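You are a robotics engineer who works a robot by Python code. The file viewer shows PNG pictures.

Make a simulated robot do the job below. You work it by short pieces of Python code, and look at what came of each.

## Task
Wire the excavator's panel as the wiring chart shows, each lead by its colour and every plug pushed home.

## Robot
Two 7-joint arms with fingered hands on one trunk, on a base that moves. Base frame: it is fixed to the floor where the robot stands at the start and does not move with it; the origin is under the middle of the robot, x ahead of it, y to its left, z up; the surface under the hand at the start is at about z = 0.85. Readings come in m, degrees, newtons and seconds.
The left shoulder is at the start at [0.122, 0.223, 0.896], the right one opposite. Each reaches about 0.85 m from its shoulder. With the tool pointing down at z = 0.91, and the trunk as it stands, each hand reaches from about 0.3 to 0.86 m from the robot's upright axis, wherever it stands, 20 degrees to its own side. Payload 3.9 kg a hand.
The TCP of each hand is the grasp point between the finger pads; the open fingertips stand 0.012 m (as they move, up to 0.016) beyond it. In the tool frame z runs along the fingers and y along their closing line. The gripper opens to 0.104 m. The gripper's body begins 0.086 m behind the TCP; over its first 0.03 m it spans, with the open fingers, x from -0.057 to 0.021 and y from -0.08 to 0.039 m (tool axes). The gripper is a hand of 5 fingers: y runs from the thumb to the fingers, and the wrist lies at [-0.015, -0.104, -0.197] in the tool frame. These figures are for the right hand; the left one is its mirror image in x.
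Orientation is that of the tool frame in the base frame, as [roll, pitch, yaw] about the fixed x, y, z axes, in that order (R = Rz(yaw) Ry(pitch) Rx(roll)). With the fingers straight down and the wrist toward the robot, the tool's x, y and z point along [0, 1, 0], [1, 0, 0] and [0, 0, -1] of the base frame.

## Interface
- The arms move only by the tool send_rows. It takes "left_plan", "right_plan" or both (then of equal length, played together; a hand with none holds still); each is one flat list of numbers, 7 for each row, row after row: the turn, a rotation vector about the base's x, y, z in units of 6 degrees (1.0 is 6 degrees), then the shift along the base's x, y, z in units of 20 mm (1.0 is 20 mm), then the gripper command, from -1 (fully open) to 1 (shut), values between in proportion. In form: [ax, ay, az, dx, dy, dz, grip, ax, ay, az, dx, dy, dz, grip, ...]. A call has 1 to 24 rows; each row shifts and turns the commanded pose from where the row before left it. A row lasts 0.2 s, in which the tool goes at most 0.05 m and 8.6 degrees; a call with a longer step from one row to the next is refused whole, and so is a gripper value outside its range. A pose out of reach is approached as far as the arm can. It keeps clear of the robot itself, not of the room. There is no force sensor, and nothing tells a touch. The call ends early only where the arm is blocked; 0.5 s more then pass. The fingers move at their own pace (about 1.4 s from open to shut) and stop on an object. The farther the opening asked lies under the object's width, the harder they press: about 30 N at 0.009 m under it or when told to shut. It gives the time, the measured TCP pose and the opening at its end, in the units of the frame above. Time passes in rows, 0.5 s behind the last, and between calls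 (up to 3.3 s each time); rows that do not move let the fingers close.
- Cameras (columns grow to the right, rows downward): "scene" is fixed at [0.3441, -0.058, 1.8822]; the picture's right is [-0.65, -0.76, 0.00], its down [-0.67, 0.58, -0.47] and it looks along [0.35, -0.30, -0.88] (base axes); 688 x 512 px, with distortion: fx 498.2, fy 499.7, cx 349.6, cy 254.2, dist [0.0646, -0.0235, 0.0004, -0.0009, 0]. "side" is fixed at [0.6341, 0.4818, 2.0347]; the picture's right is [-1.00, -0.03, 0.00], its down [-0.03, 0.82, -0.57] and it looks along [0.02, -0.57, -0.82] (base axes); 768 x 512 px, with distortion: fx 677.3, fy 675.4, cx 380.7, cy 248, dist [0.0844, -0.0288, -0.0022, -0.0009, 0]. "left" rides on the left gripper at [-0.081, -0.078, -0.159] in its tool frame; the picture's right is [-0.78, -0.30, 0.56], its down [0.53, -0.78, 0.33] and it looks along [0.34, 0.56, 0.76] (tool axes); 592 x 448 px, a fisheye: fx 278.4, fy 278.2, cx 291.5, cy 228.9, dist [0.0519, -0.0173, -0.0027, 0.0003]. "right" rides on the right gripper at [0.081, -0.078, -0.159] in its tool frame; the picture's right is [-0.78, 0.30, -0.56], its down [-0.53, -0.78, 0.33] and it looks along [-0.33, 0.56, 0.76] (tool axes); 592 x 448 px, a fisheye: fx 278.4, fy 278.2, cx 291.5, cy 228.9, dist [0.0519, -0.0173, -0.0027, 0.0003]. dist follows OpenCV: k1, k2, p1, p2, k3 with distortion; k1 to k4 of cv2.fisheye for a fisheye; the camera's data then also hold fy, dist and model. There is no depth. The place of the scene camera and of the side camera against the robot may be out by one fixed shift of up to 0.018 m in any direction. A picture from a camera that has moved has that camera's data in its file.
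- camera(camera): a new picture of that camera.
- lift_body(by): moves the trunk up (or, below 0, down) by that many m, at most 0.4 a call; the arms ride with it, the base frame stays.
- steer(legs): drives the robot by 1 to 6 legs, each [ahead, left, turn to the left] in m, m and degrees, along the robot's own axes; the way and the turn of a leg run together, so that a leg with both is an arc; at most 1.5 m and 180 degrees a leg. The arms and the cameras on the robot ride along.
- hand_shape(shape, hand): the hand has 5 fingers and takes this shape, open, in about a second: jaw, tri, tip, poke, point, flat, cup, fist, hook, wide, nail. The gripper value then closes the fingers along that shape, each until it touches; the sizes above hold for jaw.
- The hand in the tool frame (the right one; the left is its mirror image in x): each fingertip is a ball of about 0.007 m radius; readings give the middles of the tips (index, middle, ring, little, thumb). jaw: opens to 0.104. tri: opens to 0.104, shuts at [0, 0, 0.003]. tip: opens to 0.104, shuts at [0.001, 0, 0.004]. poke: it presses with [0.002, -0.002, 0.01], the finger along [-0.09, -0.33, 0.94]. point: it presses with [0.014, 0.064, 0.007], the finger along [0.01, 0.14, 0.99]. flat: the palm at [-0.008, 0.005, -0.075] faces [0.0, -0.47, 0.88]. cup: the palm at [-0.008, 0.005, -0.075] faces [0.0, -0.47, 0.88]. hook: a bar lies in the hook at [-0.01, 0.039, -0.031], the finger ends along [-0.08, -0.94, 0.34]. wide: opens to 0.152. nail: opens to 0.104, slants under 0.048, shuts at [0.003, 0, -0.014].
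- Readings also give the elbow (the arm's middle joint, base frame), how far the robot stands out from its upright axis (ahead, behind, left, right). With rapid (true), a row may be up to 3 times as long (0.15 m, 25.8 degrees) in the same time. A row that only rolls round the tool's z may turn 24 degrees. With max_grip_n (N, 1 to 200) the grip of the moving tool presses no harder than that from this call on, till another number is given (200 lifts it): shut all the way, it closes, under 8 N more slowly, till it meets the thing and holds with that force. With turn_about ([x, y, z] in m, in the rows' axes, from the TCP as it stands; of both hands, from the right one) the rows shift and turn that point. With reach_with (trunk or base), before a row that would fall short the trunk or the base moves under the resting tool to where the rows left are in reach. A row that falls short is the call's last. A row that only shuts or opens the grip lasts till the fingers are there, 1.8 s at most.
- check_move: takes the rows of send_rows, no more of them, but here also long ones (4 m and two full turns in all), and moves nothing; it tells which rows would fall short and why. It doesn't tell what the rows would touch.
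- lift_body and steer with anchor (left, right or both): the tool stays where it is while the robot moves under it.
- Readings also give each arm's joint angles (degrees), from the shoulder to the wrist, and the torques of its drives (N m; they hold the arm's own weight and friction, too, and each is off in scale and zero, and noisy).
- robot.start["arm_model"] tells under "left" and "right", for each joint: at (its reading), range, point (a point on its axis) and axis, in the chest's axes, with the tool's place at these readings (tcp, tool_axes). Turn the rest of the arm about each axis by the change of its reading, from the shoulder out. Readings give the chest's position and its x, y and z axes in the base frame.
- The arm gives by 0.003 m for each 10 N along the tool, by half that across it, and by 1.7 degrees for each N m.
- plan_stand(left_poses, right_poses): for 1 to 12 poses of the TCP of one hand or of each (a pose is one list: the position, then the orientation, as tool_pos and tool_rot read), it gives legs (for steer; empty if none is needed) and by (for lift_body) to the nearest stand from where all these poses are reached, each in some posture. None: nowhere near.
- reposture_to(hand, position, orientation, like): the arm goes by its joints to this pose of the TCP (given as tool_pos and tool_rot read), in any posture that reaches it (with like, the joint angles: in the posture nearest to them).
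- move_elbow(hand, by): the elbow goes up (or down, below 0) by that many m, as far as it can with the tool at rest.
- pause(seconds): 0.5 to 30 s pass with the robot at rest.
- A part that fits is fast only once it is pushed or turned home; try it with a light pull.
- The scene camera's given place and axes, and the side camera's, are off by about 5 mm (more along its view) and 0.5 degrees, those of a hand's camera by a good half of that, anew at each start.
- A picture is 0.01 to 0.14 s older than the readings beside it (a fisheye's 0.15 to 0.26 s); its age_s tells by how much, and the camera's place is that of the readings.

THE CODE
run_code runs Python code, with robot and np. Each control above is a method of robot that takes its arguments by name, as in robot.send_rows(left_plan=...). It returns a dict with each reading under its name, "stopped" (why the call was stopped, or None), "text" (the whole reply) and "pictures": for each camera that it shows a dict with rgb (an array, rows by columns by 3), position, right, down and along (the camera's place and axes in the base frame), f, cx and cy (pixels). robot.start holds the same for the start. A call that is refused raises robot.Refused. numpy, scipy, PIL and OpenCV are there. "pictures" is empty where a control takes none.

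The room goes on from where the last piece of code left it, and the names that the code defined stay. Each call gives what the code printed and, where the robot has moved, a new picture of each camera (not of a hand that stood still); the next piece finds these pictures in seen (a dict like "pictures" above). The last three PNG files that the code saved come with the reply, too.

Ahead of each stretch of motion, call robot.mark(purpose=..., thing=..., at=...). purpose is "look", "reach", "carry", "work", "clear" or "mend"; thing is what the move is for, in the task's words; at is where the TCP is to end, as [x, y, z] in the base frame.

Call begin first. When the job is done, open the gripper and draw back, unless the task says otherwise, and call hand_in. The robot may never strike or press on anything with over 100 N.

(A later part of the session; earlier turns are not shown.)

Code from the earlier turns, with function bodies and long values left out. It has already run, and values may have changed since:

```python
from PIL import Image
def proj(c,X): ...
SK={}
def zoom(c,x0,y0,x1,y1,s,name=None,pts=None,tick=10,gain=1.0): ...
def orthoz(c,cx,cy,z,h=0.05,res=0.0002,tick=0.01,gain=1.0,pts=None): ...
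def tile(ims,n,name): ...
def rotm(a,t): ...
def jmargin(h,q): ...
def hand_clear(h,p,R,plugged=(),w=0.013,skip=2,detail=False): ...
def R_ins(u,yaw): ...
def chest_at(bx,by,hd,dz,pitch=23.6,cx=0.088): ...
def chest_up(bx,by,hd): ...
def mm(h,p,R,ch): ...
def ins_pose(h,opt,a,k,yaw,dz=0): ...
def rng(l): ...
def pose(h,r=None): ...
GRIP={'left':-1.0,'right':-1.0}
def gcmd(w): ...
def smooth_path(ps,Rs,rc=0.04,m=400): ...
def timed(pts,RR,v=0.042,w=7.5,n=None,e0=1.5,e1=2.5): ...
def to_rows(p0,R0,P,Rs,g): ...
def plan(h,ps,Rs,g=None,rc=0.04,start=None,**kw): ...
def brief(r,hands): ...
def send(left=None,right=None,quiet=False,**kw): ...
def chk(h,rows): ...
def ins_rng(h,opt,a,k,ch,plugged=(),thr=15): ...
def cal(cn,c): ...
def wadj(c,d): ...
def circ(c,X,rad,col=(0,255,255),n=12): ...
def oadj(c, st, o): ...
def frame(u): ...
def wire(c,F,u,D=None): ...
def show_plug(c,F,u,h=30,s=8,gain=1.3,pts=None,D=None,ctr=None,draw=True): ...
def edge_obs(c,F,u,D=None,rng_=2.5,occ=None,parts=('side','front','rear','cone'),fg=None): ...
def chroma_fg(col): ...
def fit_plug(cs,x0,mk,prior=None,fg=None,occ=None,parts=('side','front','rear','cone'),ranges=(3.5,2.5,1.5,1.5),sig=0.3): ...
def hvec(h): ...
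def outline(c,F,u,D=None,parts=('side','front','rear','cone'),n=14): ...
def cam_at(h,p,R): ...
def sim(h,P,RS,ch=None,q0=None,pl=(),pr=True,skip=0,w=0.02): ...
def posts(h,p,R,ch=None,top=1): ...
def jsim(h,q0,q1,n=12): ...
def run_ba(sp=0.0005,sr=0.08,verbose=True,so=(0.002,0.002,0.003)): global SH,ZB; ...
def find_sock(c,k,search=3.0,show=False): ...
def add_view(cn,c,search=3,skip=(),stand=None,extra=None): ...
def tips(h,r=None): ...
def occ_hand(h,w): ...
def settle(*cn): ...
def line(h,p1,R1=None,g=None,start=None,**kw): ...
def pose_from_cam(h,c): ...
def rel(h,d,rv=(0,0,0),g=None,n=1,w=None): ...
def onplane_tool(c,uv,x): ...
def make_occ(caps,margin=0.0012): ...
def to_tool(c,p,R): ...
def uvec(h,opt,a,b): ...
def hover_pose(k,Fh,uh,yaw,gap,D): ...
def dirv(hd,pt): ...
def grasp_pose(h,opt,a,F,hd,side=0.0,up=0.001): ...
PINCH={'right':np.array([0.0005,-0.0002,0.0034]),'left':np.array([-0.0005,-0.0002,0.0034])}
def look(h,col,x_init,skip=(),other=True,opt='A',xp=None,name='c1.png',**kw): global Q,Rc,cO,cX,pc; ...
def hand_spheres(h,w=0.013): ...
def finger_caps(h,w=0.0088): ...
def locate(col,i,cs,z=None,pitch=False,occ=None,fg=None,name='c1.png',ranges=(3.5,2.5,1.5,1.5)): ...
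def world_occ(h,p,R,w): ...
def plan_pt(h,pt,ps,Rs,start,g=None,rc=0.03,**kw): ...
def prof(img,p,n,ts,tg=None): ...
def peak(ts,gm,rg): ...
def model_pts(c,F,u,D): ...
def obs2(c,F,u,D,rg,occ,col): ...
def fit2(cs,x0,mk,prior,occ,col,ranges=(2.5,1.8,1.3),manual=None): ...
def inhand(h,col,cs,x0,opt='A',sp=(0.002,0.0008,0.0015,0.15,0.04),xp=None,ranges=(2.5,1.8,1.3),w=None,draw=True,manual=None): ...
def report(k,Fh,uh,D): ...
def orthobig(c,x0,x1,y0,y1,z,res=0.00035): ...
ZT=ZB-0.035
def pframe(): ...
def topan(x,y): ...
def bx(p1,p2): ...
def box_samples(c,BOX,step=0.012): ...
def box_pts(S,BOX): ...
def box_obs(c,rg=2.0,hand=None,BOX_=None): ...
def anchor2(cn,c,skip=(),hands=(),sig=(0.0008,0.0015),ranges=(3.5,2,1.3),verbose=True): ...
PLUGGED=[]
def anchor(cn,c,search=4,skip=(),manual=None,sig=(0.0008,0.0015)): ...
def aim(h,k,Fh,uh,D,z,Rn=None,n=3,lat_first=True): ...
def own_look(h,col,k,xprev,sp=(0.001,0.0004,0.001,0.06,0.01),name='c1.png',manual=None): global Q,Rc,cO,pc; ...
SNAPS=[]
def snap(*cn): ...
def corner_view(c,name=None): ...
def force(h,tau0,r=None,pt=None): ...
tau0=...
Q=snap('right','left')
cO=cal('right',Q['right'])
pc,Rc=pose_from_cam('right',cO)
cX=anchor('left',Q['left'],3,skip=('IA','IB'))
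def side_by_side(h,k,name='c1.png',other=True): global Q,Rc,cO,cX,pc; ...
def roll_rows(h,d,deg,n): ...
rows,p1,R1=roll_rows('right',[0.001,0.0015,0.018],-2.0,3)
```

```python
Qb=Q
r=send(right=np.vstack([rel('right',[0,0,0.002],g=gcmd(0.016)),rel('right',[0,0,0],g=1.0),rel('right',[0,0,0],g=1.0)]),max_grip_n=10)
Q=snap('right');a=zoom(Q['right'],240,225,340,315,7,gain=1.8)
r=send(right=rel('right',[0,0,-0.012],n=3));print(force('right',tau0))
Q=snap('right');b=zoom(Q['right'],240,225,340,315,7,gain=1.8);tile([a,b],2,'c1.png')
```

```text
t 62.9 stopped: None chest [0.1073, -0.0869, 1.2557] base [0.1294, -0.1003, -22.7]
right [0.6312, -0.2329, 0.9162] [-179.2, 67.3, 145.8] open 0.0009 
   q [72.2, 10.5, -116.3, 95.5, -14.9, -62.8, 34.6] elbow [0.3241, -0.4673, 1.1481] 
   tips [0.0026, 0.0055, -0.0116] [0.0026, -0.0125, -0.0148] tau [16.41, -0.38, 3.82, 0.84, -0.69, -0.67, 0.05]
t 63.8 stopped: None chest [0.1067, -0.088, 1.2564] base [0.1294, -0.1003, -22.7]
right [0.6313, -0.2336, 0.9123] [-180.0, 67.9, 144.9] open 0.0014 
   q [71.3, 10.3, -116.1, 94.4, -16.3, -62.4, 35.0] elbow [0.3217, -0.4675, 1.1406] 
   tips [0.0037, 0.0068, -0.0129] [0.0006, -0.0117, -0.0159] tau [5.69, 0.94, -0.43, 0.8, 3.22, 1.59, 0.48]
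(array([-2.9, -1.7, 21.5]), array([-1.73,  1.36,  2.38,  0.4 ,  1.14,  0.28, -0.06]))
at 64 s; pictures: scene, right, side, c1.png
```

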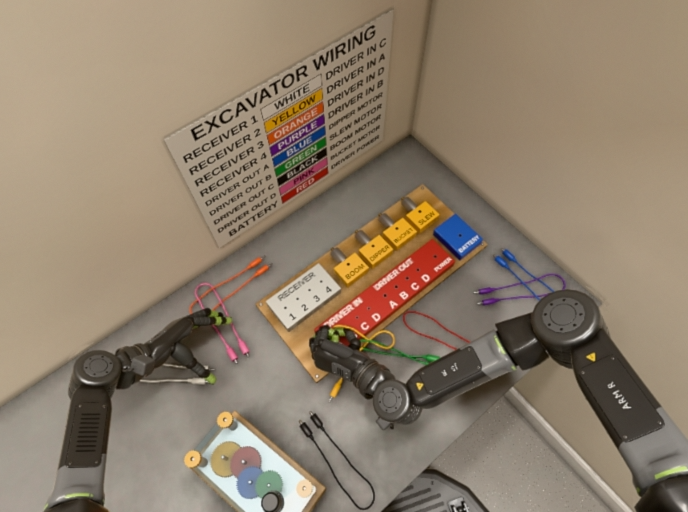

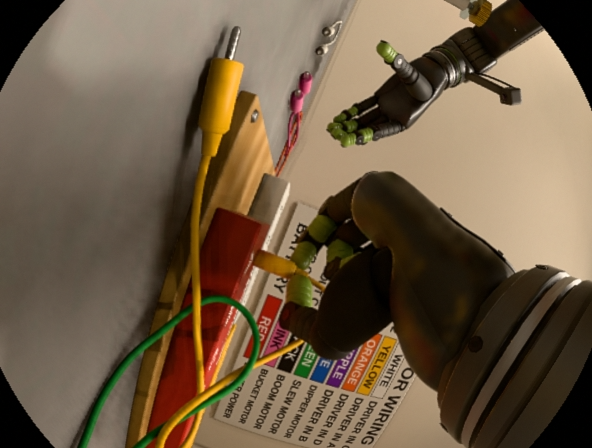

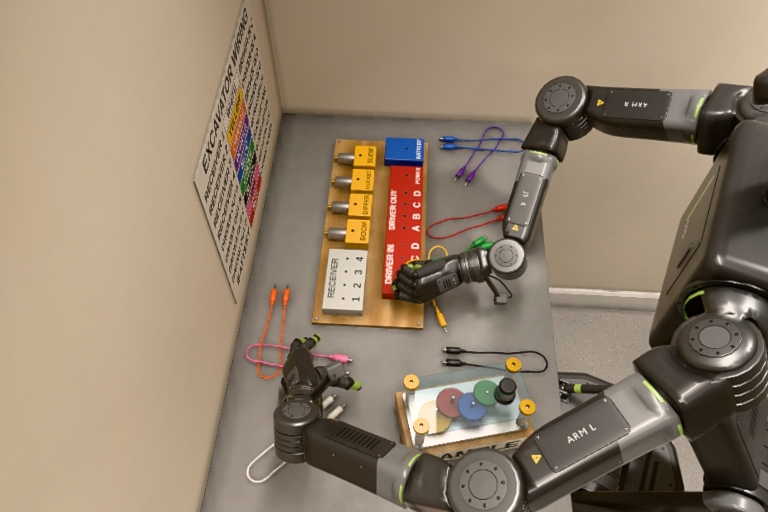

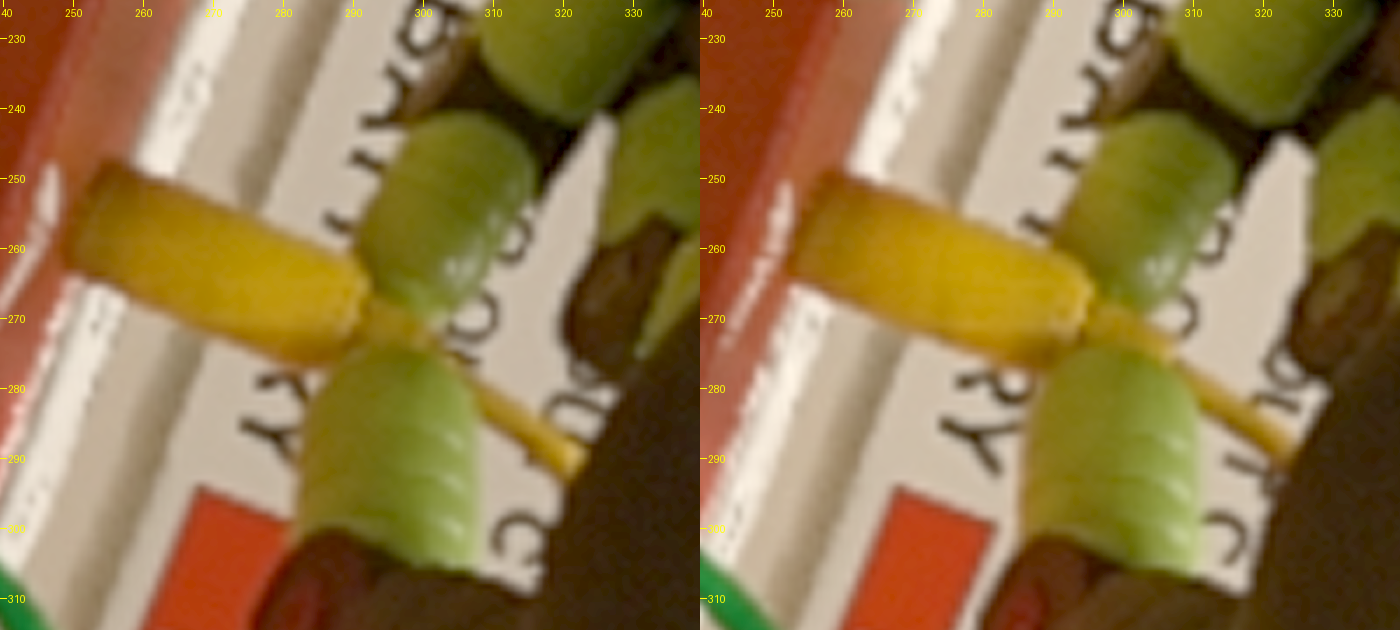

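```python
robot.mark(purpose='work',thing='light pull on the yellow plug in DRIVER IN A',at=[0.631,-0.233,0.92])
r=send(right=rel('right',[0,0,0.015],n=3),max_grip_n=4);print(force('right',tau0))
Q=snap('right');a=zoom(Q['right'],235,220,335,310,7,gain=1.8)
cO=cal('right',Q['right']);pc,Rc=pose_from_cam('right',cO)
back=-Rc[:,2]*0.035+np.array([0,0,0.015]);p1=pc+back
robot.mark(purpose='clear',thing='yellow plug in DRIVER IN A',at=list(p1))
rows,P,RS=plan('right',[p1],[Rc],start=(pc,Rc),g=gcmd(0.02),v=0.02)
r=send(right=np.vstack([rel('right',[0,0,0],g=gcmd(0.02)),rows]))
Q=snap('right','left','scene','side');b=zoom(Q['right'],190,190,290,280,7,gain=1.8);tile([a,b],2,'c1.png')
zoom(Q['left'],400,120,592,330,5,'c2.png',gain=1.5)
```

```text
t 65.2 stopped: None chest [0.1089, -0.0883, 1.2554] base [0.1294, -0.1003, -22.7]
right [0.6292, -0.2334, 0.9168] [-178.9, 67.2, 145.9] open 0.0 
   q [72.0, 10.9, -115.7, 96.0, -14.8, -62.8, 33.8] elbow [0.321, -0.4668, 1.1463] 
   tips [0.0034, 0.0058, -0.0118] [0.0029, -0.011, -0.0154] tau [18.91, -0.75, 5.21, 1.62, -1.94, -1.39, -0.15]
(array([ 3.2,  2.3, -5.6]), array([-0.31, -0.12, -0.15, -0.08, -0.22, -0.04, -0.08]))
t 67.5 stopped: None chest [0.1074, -0.0882, 1.254] base [0.1294, -0.1003, -22.7]
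right [0.6047, -0.214, 0.9467] [-179.1, 67.2, 145.9] open 0.0207 
   q [74.5, 10.5, -114.9, 104.2, -11.2, -70.0, 31.2] elbow [0.3268, -0.4714, 1.1585] 
   tips [0.0015, 0.0178, -0.0132] [0.0028, -0.0187, -0.0148] tau [17.13, -1.07, 4.78, 1.73, -1.18, -0.66, 0.02]
at 67 s; pictures: scene, right, side, c1.png, c2.png
```

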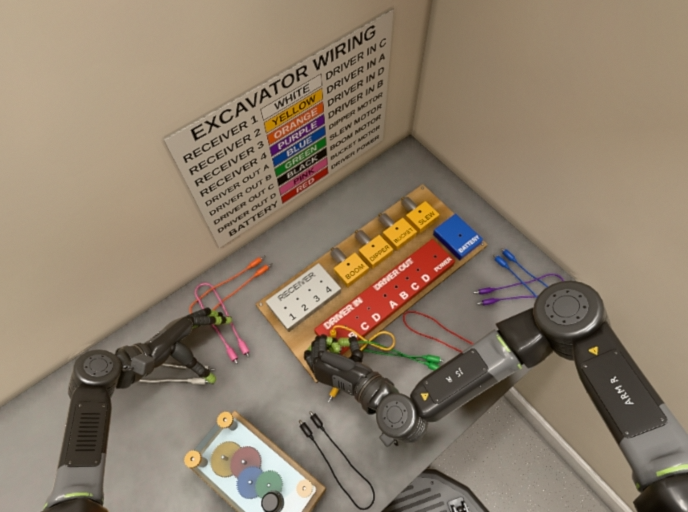

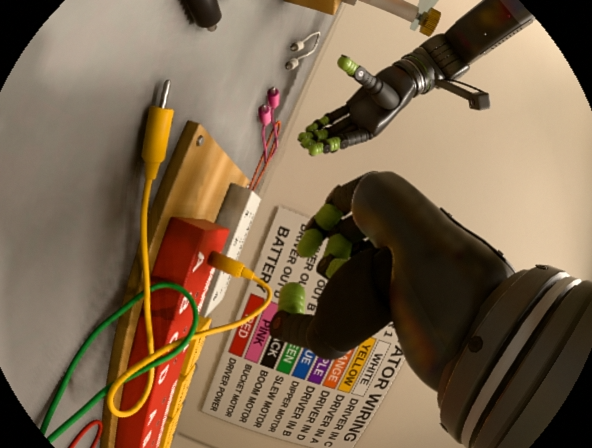

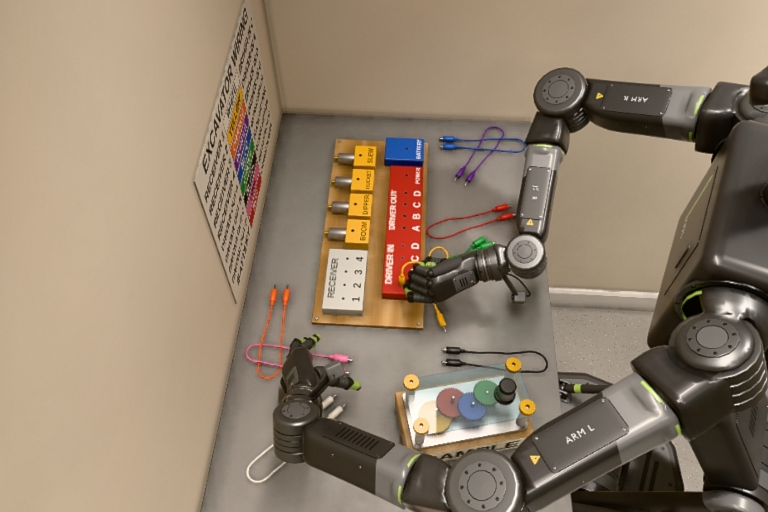

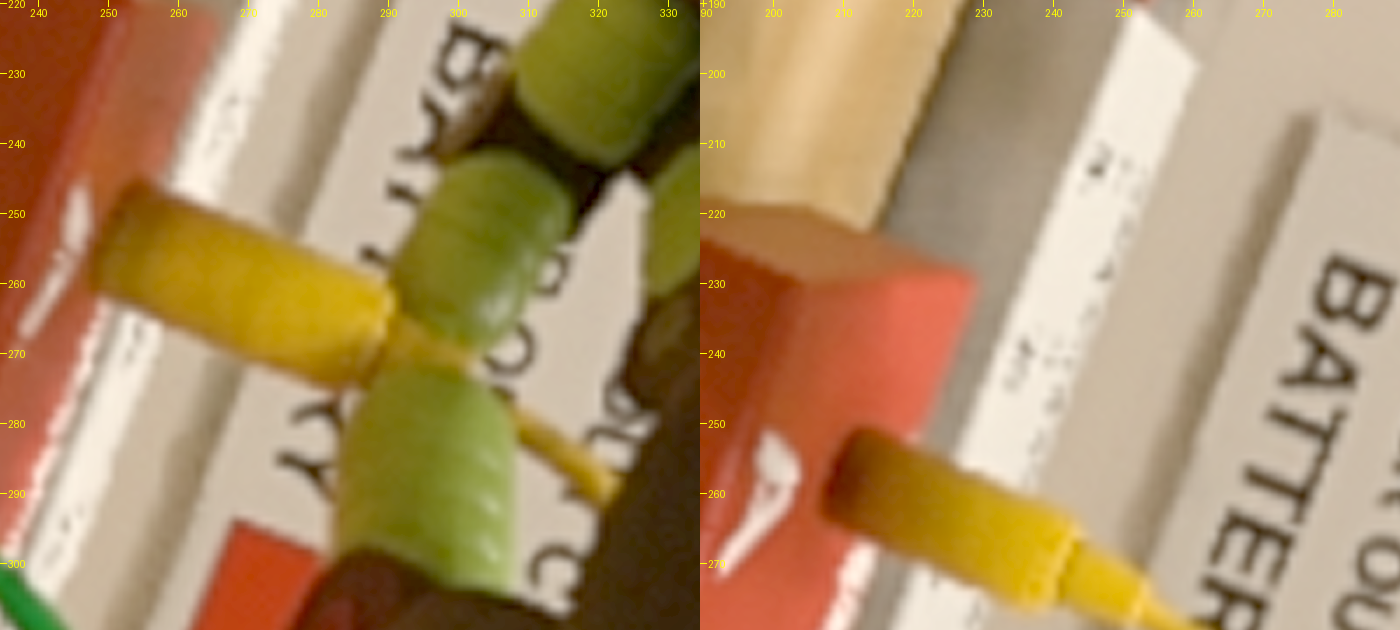

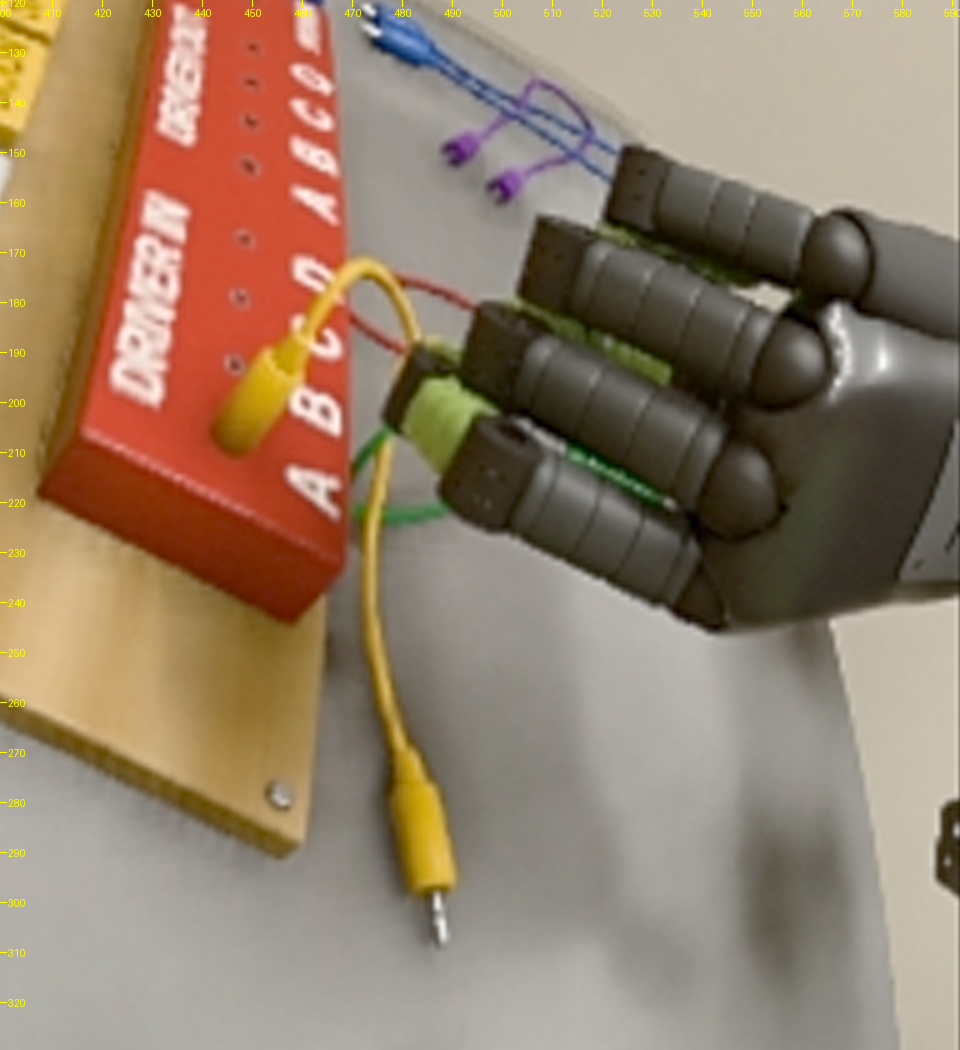

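```python
import inspect
if 'IA' not in PLUGGED: PLUGGED.append('IA')
```

```text
at 67 s; pictures: none, as the robot has not moved
```

```python
Q=snap('scene','side','left','right')
cS=cal('scene',Q['scene']);cD=cal('side',Q['side'])
Image.fromarray(Q['scene']['rgb']).resize((1376,1024),Image.LANCZOS).save('c1.png')
Image.fromarray(Q['side']['rgb']).resize((1536,1024),Image.LANCZOS).save('c2.png')
tile([Image.fromarray(Q['left']['rgb']),Image.fromarray(Q['right']['rgb'])],2,'c3.png')
```

```text
at 67 s; pictures: c1.png, c2.png, c3.png
```

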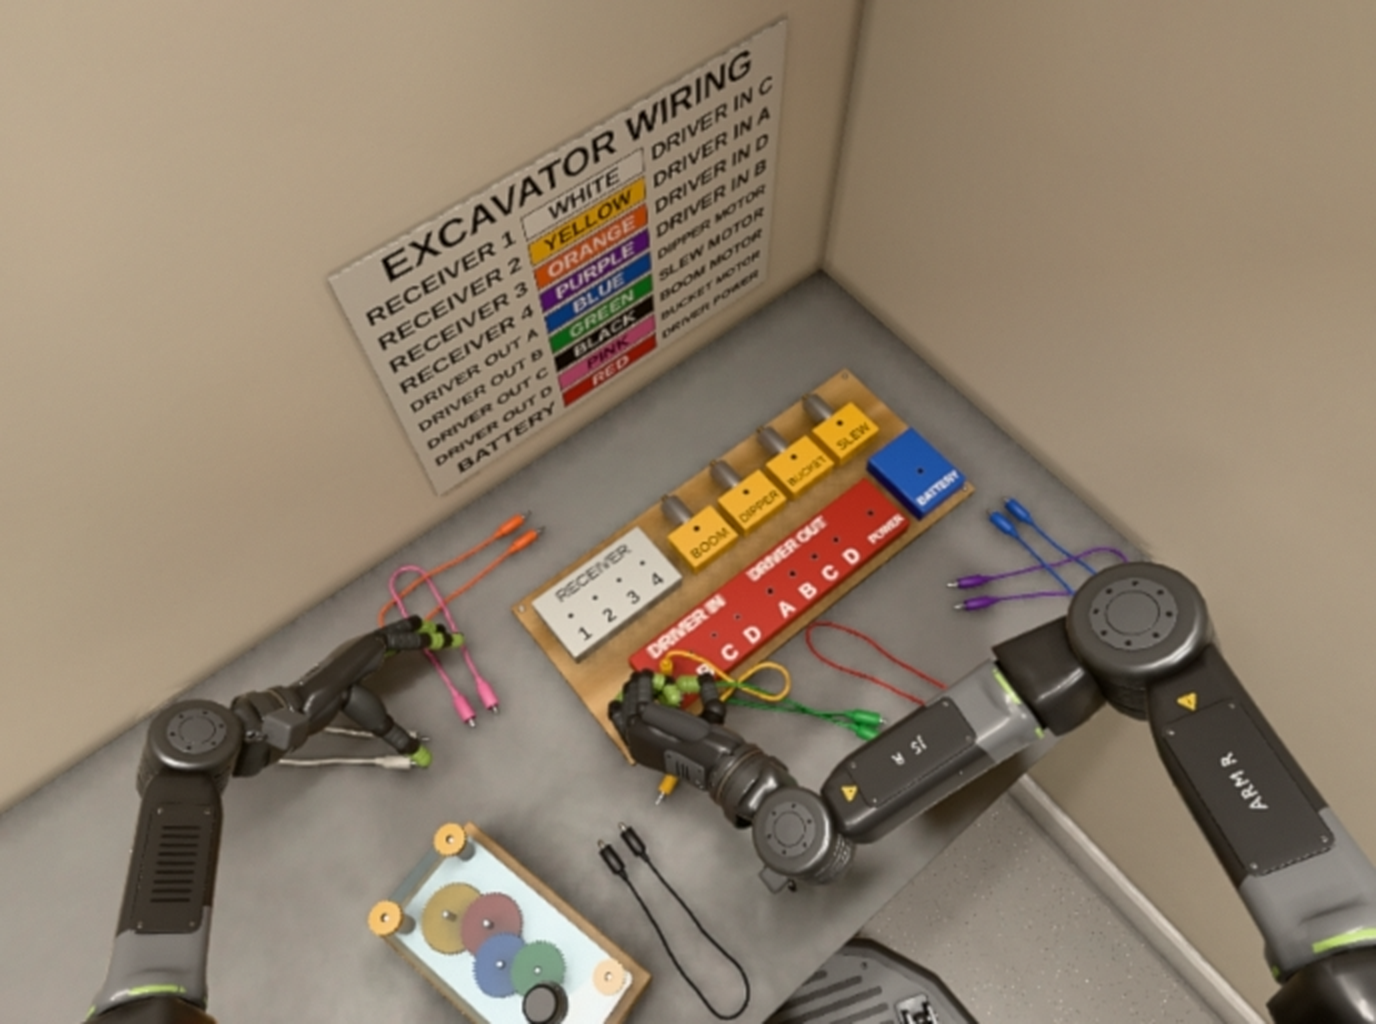

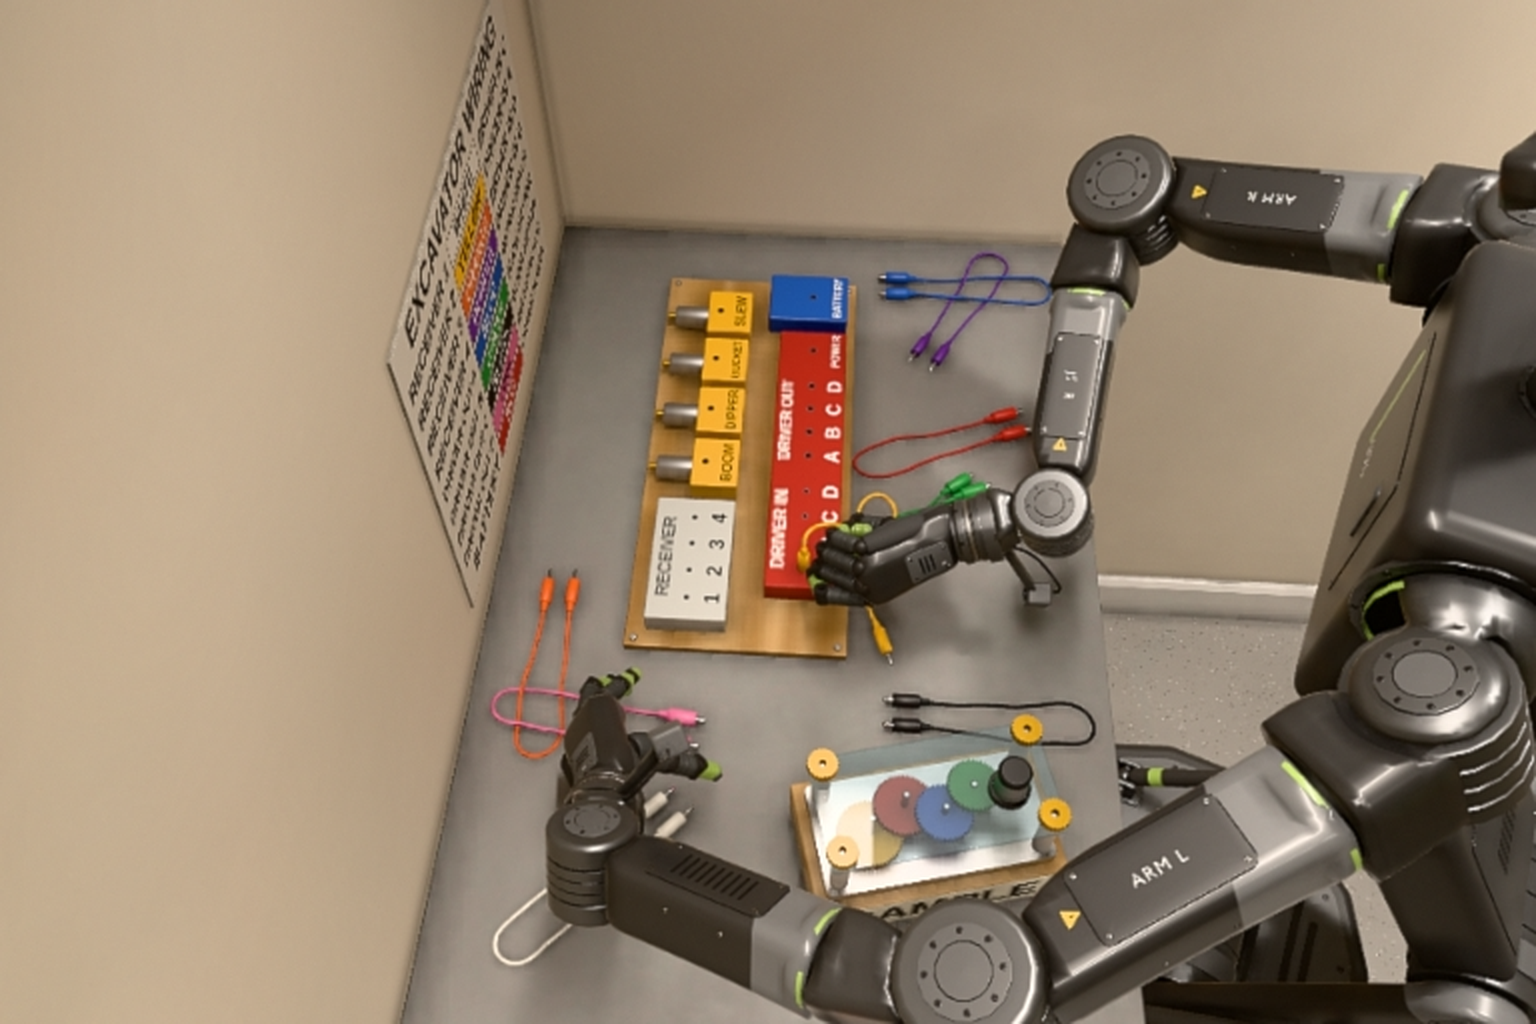

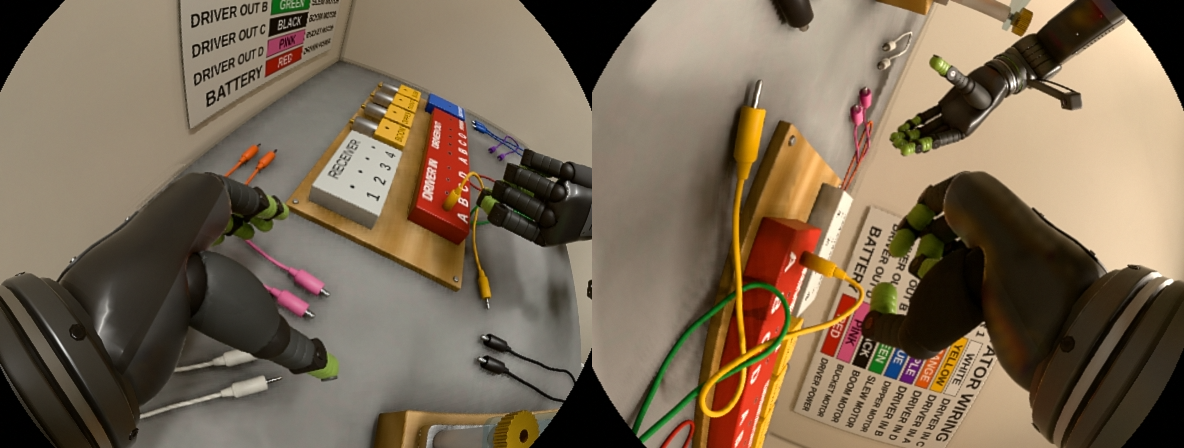

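```python
cR=anchor('right',Q['right']);cL=anchor('left',Q['left'])
print(cR['nudge'],list(cR['obs']),cL['nudge'],list(cL['obs']))
locate('yellow',1,[cD,cS,cL,cR],name='c1.png')
zoom(cR,0,200,300,448,4,'c2.png',gain=1.2)
zoom(cS,290,290,470,400,7,'c3.png',gain=1.2)
```

```text
[0. 0. 0. 0. 0. 0.] [] [-0.0002 -0.0004  0.0004  0.0014  0.0009  0.0001] ['R1', 'R2', 'R3', 'R4', 'IB', 'IC', 'ID', 'OA', 'OB', 'OC', 'OD', 'BAT', 'BOOM', 'DIP', 'BUC']
yellow 1 [ 0.5331 -0.1538  0.8576] [110.5  -3. ] moved [-1.3 -0.8  0. ] [46, 29, 46, 35] rms 0.94
at 67 s; pictures: c1.png, c2.png, c3.png
```

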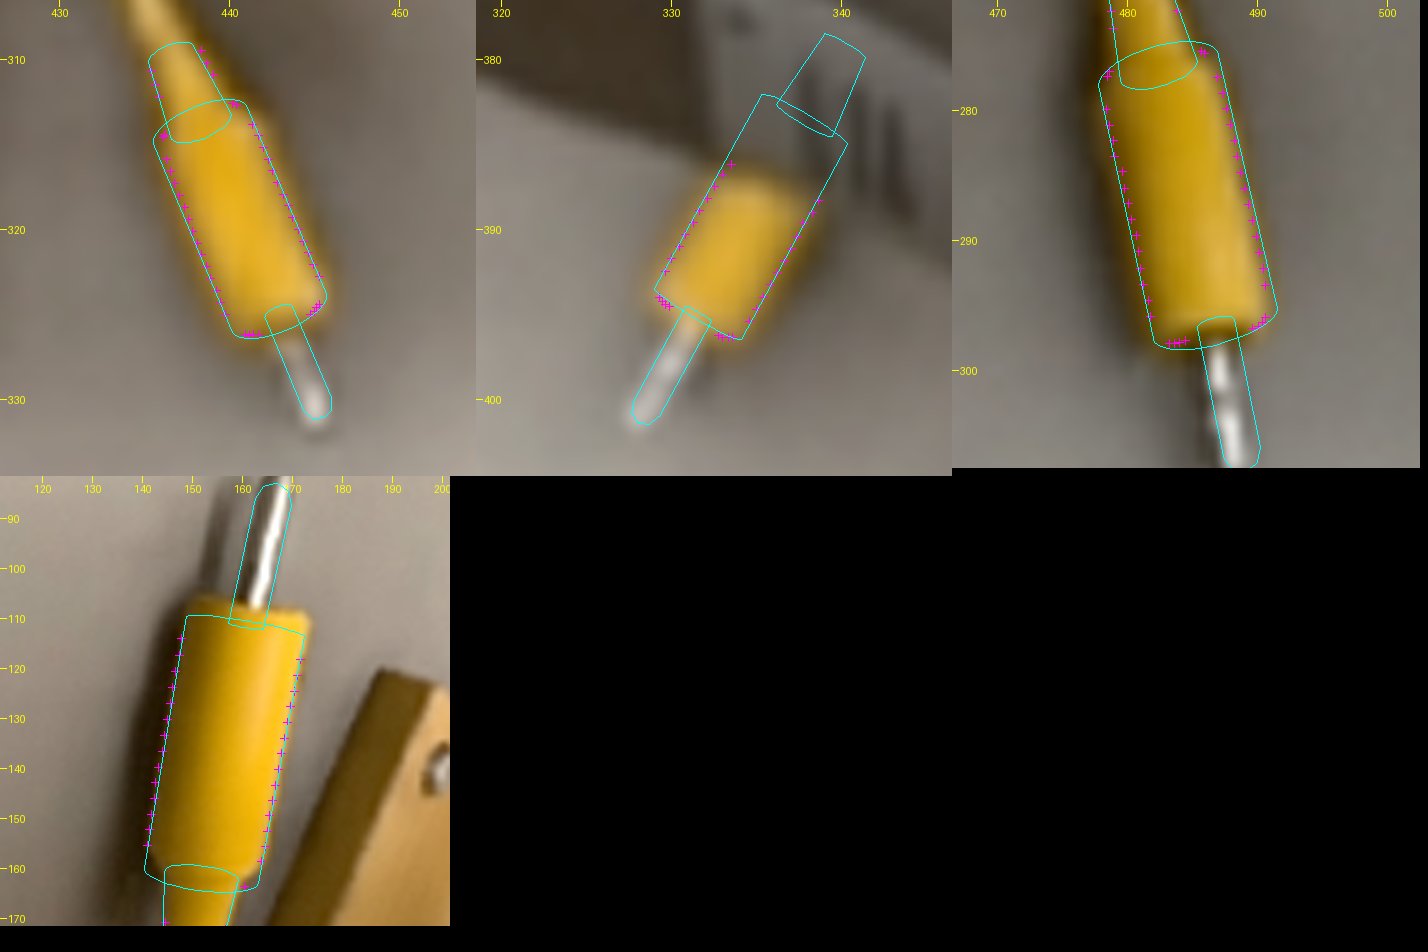

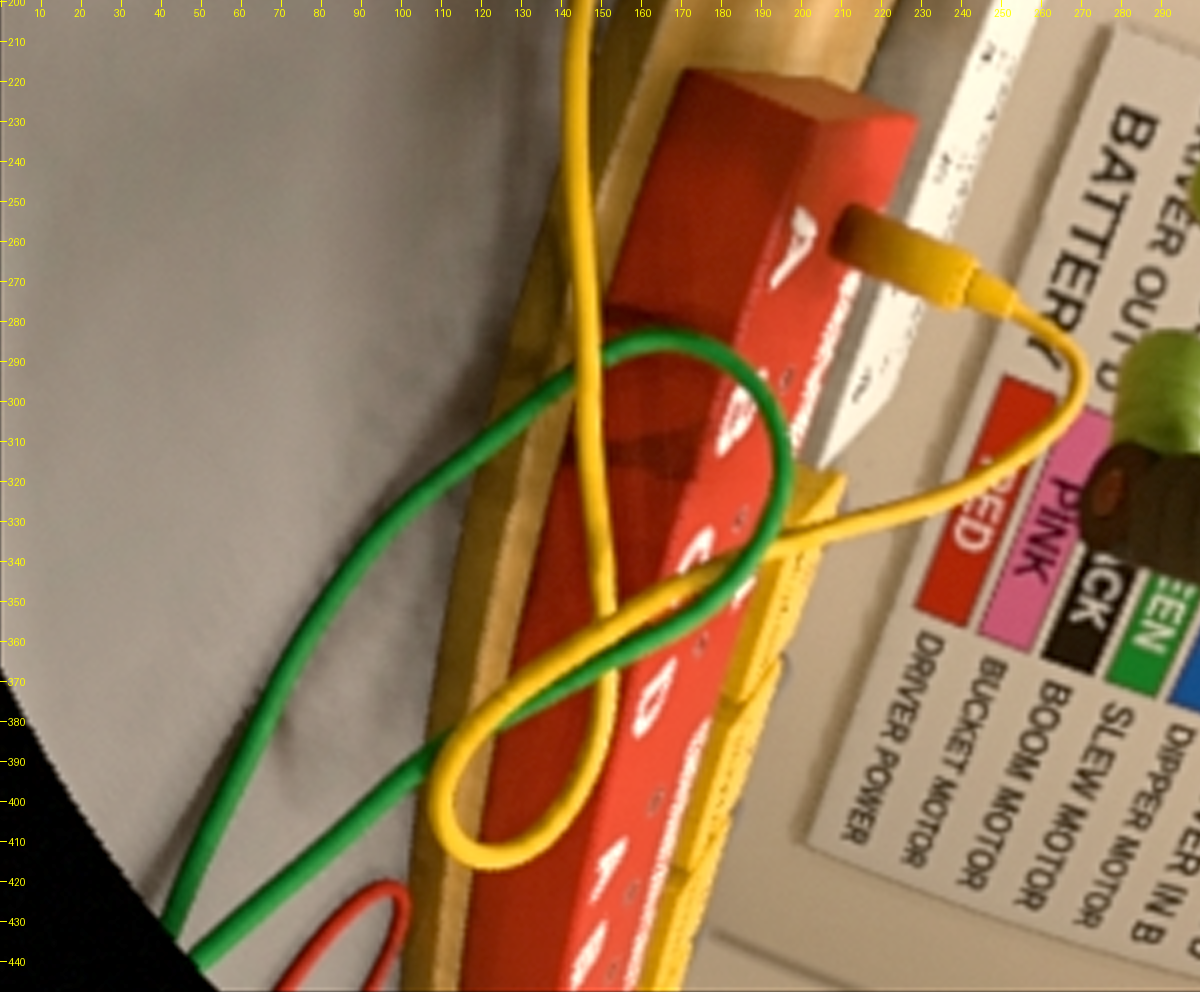

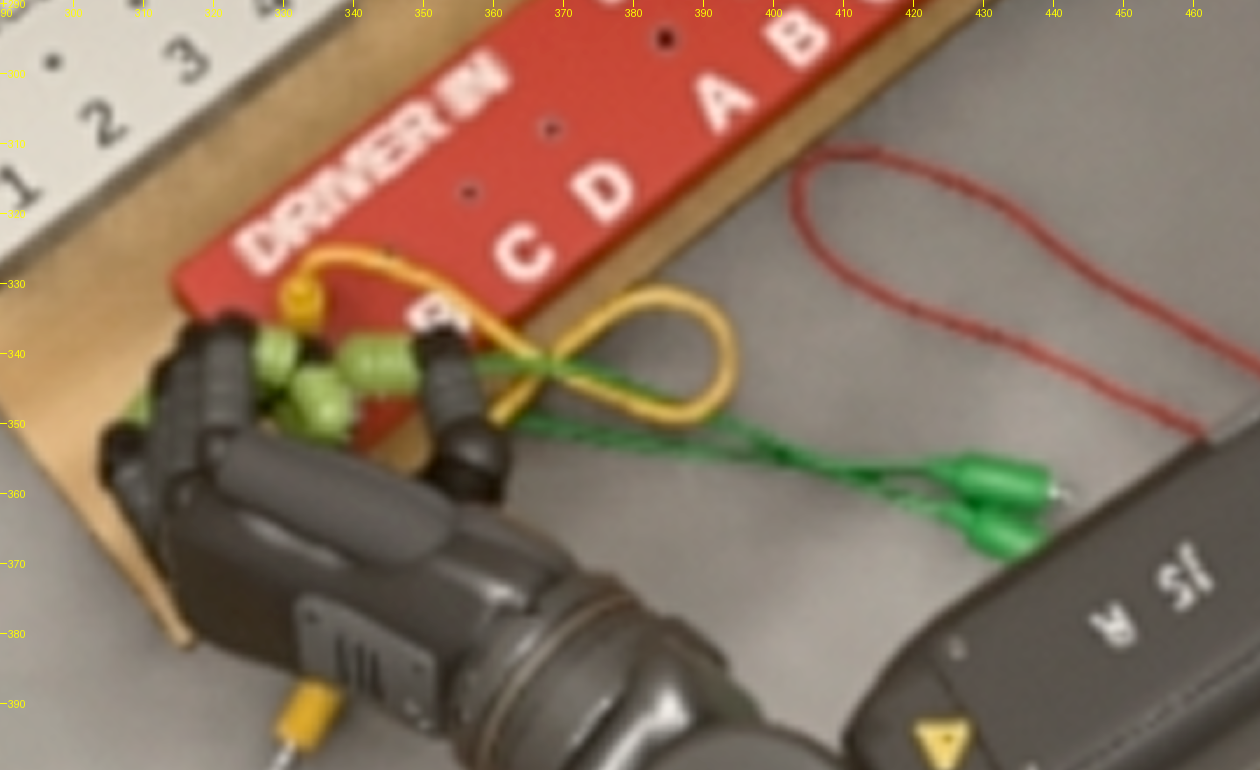

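```python
print(robot.start['pictures'].keys(), len(SNAPS))
s0=robot.start['pictures']
a=orthobig(cal('side',s0['side']),0.31,0.60,-0.48,-0.12,ZT+0.003,0.0005);b=orthobig(cal('scene',s0['scene']),0.31,0.60,-0.48,-0.12,ZT+0.003,0.0005)
tile([a,b],2,'c1.png')
zoom(cD,410,230,510,340,9,'c2.png',gain=1.2)
zoom(cL,430,150,540,320,6,'c3.png',gain=1.4)
```

```text
dict_keys(['scene', 'right', 'left', 'side']) 13
at 67 s; pictures: c1.png, c2.png, c3.png
```

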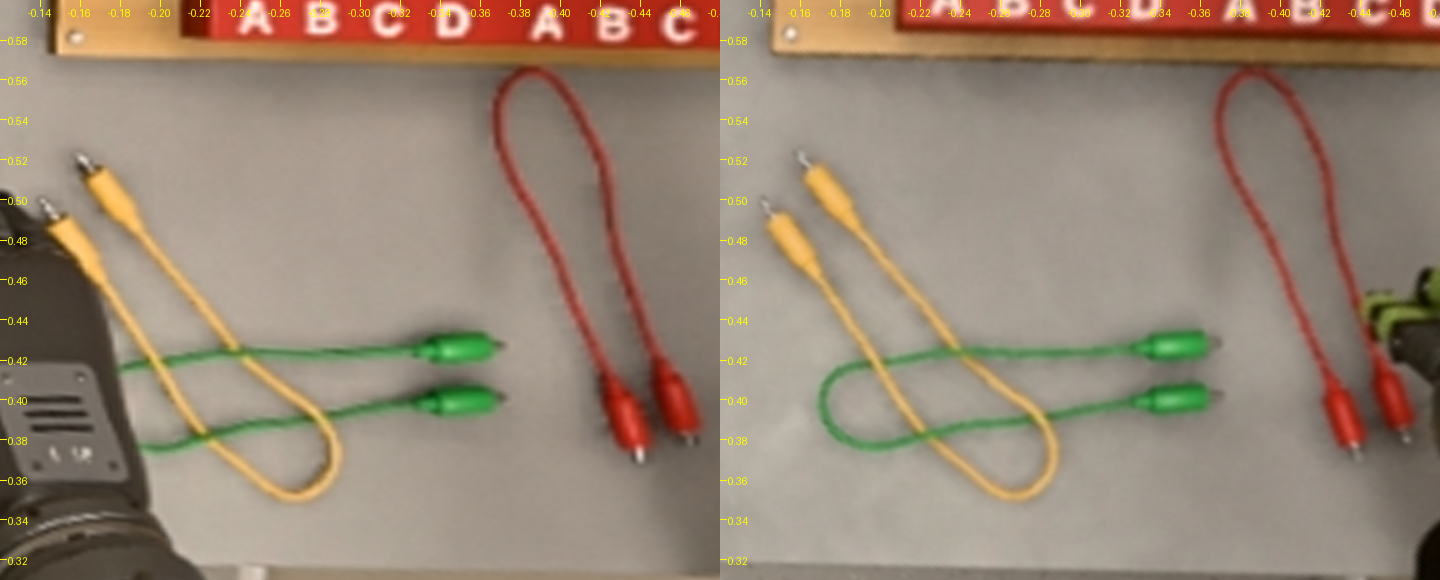

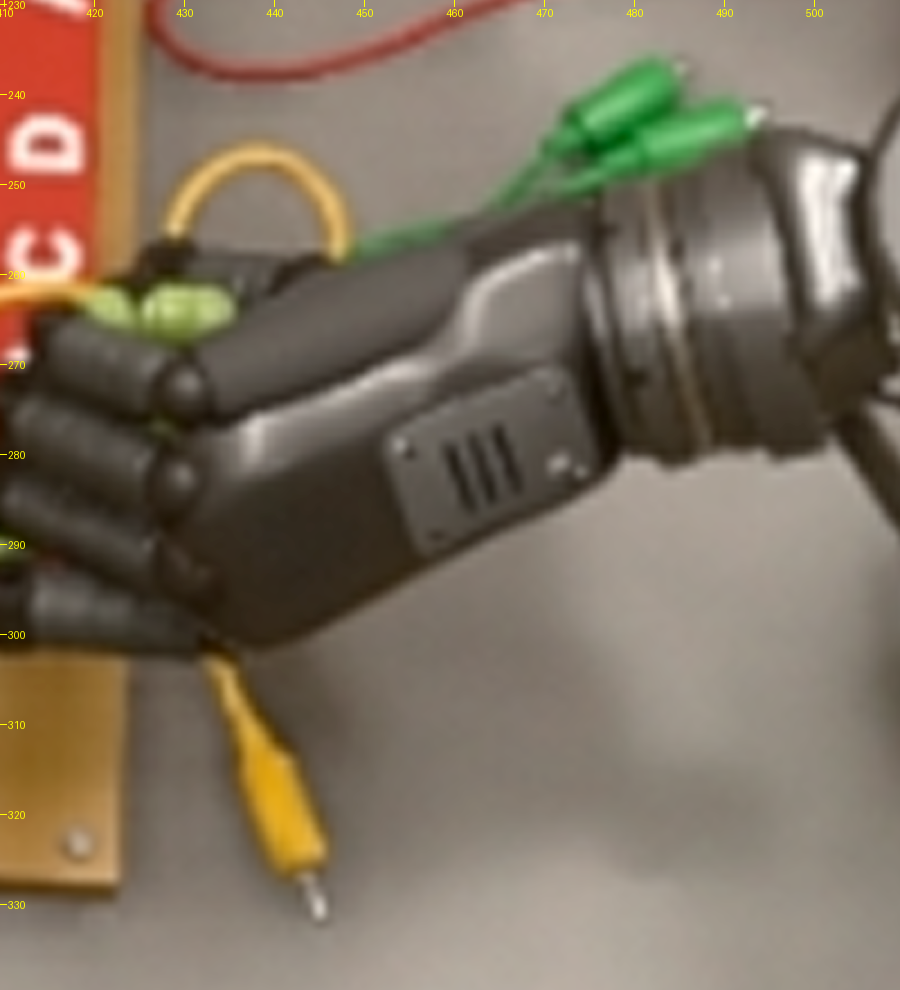

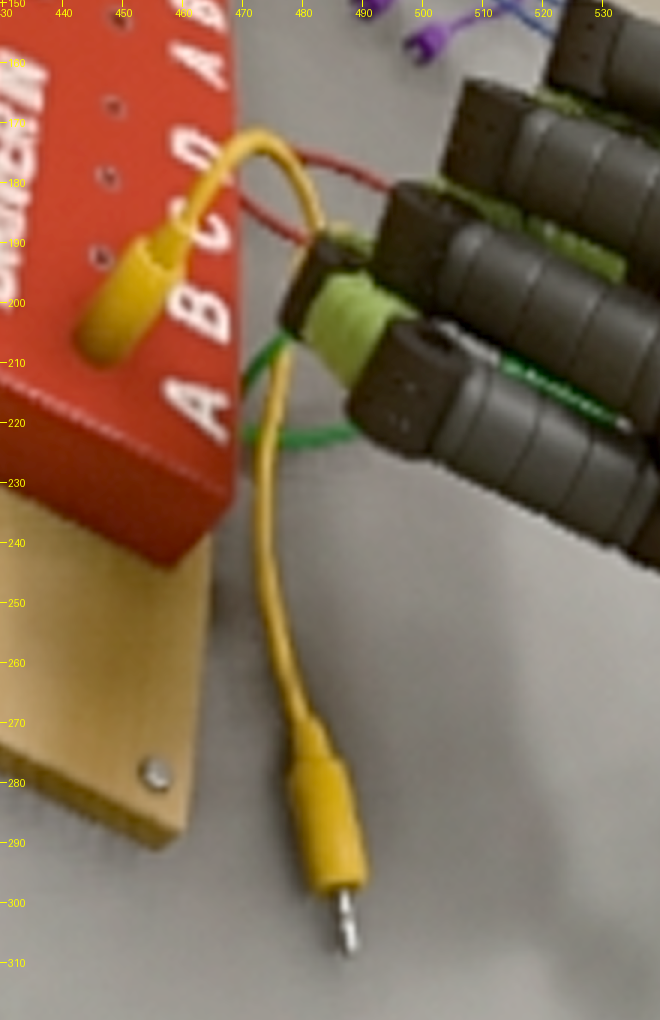

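```python
ims=[]
for (x,y,cs) in [(0.41,-0.235,[cal('side',s0['side']),cal('scene',s0['scene'])]),(0.41,-0.65,[cal('side',s0['side']),cal('scene',s0['scene'])]),(0.87,-0.065,[cal('side',s0['side']),cal('scene',s0['scene'])])]:
    for c in cs: ims.append(orthoz(c,x,y,ZT+0.004,h=0.07,res=0.0003,gain=1.2))
tile([ims[i] for i in (0,2,4,1,3,5)],3,'c1.png')
print([ (list(q.keys()),r['t']) for q,r in SNAPS])
tile([Image.fromarray(q['right']['rgb']) for q,r in SNAPS if 'right' in q][:6],3,'c2.png')
```

```text
[(['right', 'left'], 52.8), (['right'], 54.2), (['right'], 56.0), (['right'], 57.4), (['right', 'left'], 57.4), (['right', 'left'], 57.9), (['right', 'left'], 59.0), (['right', 'left'], 60.5), (['right'], 62.9), (['right'], 63.8), (['right'], 65.2), (['right', 'left', 'scene', 'side'], 67.5), (['scene', 'side', 'left', 'right'], 67.5)]
at 67 s; pictures: c1.png, c2.png
```

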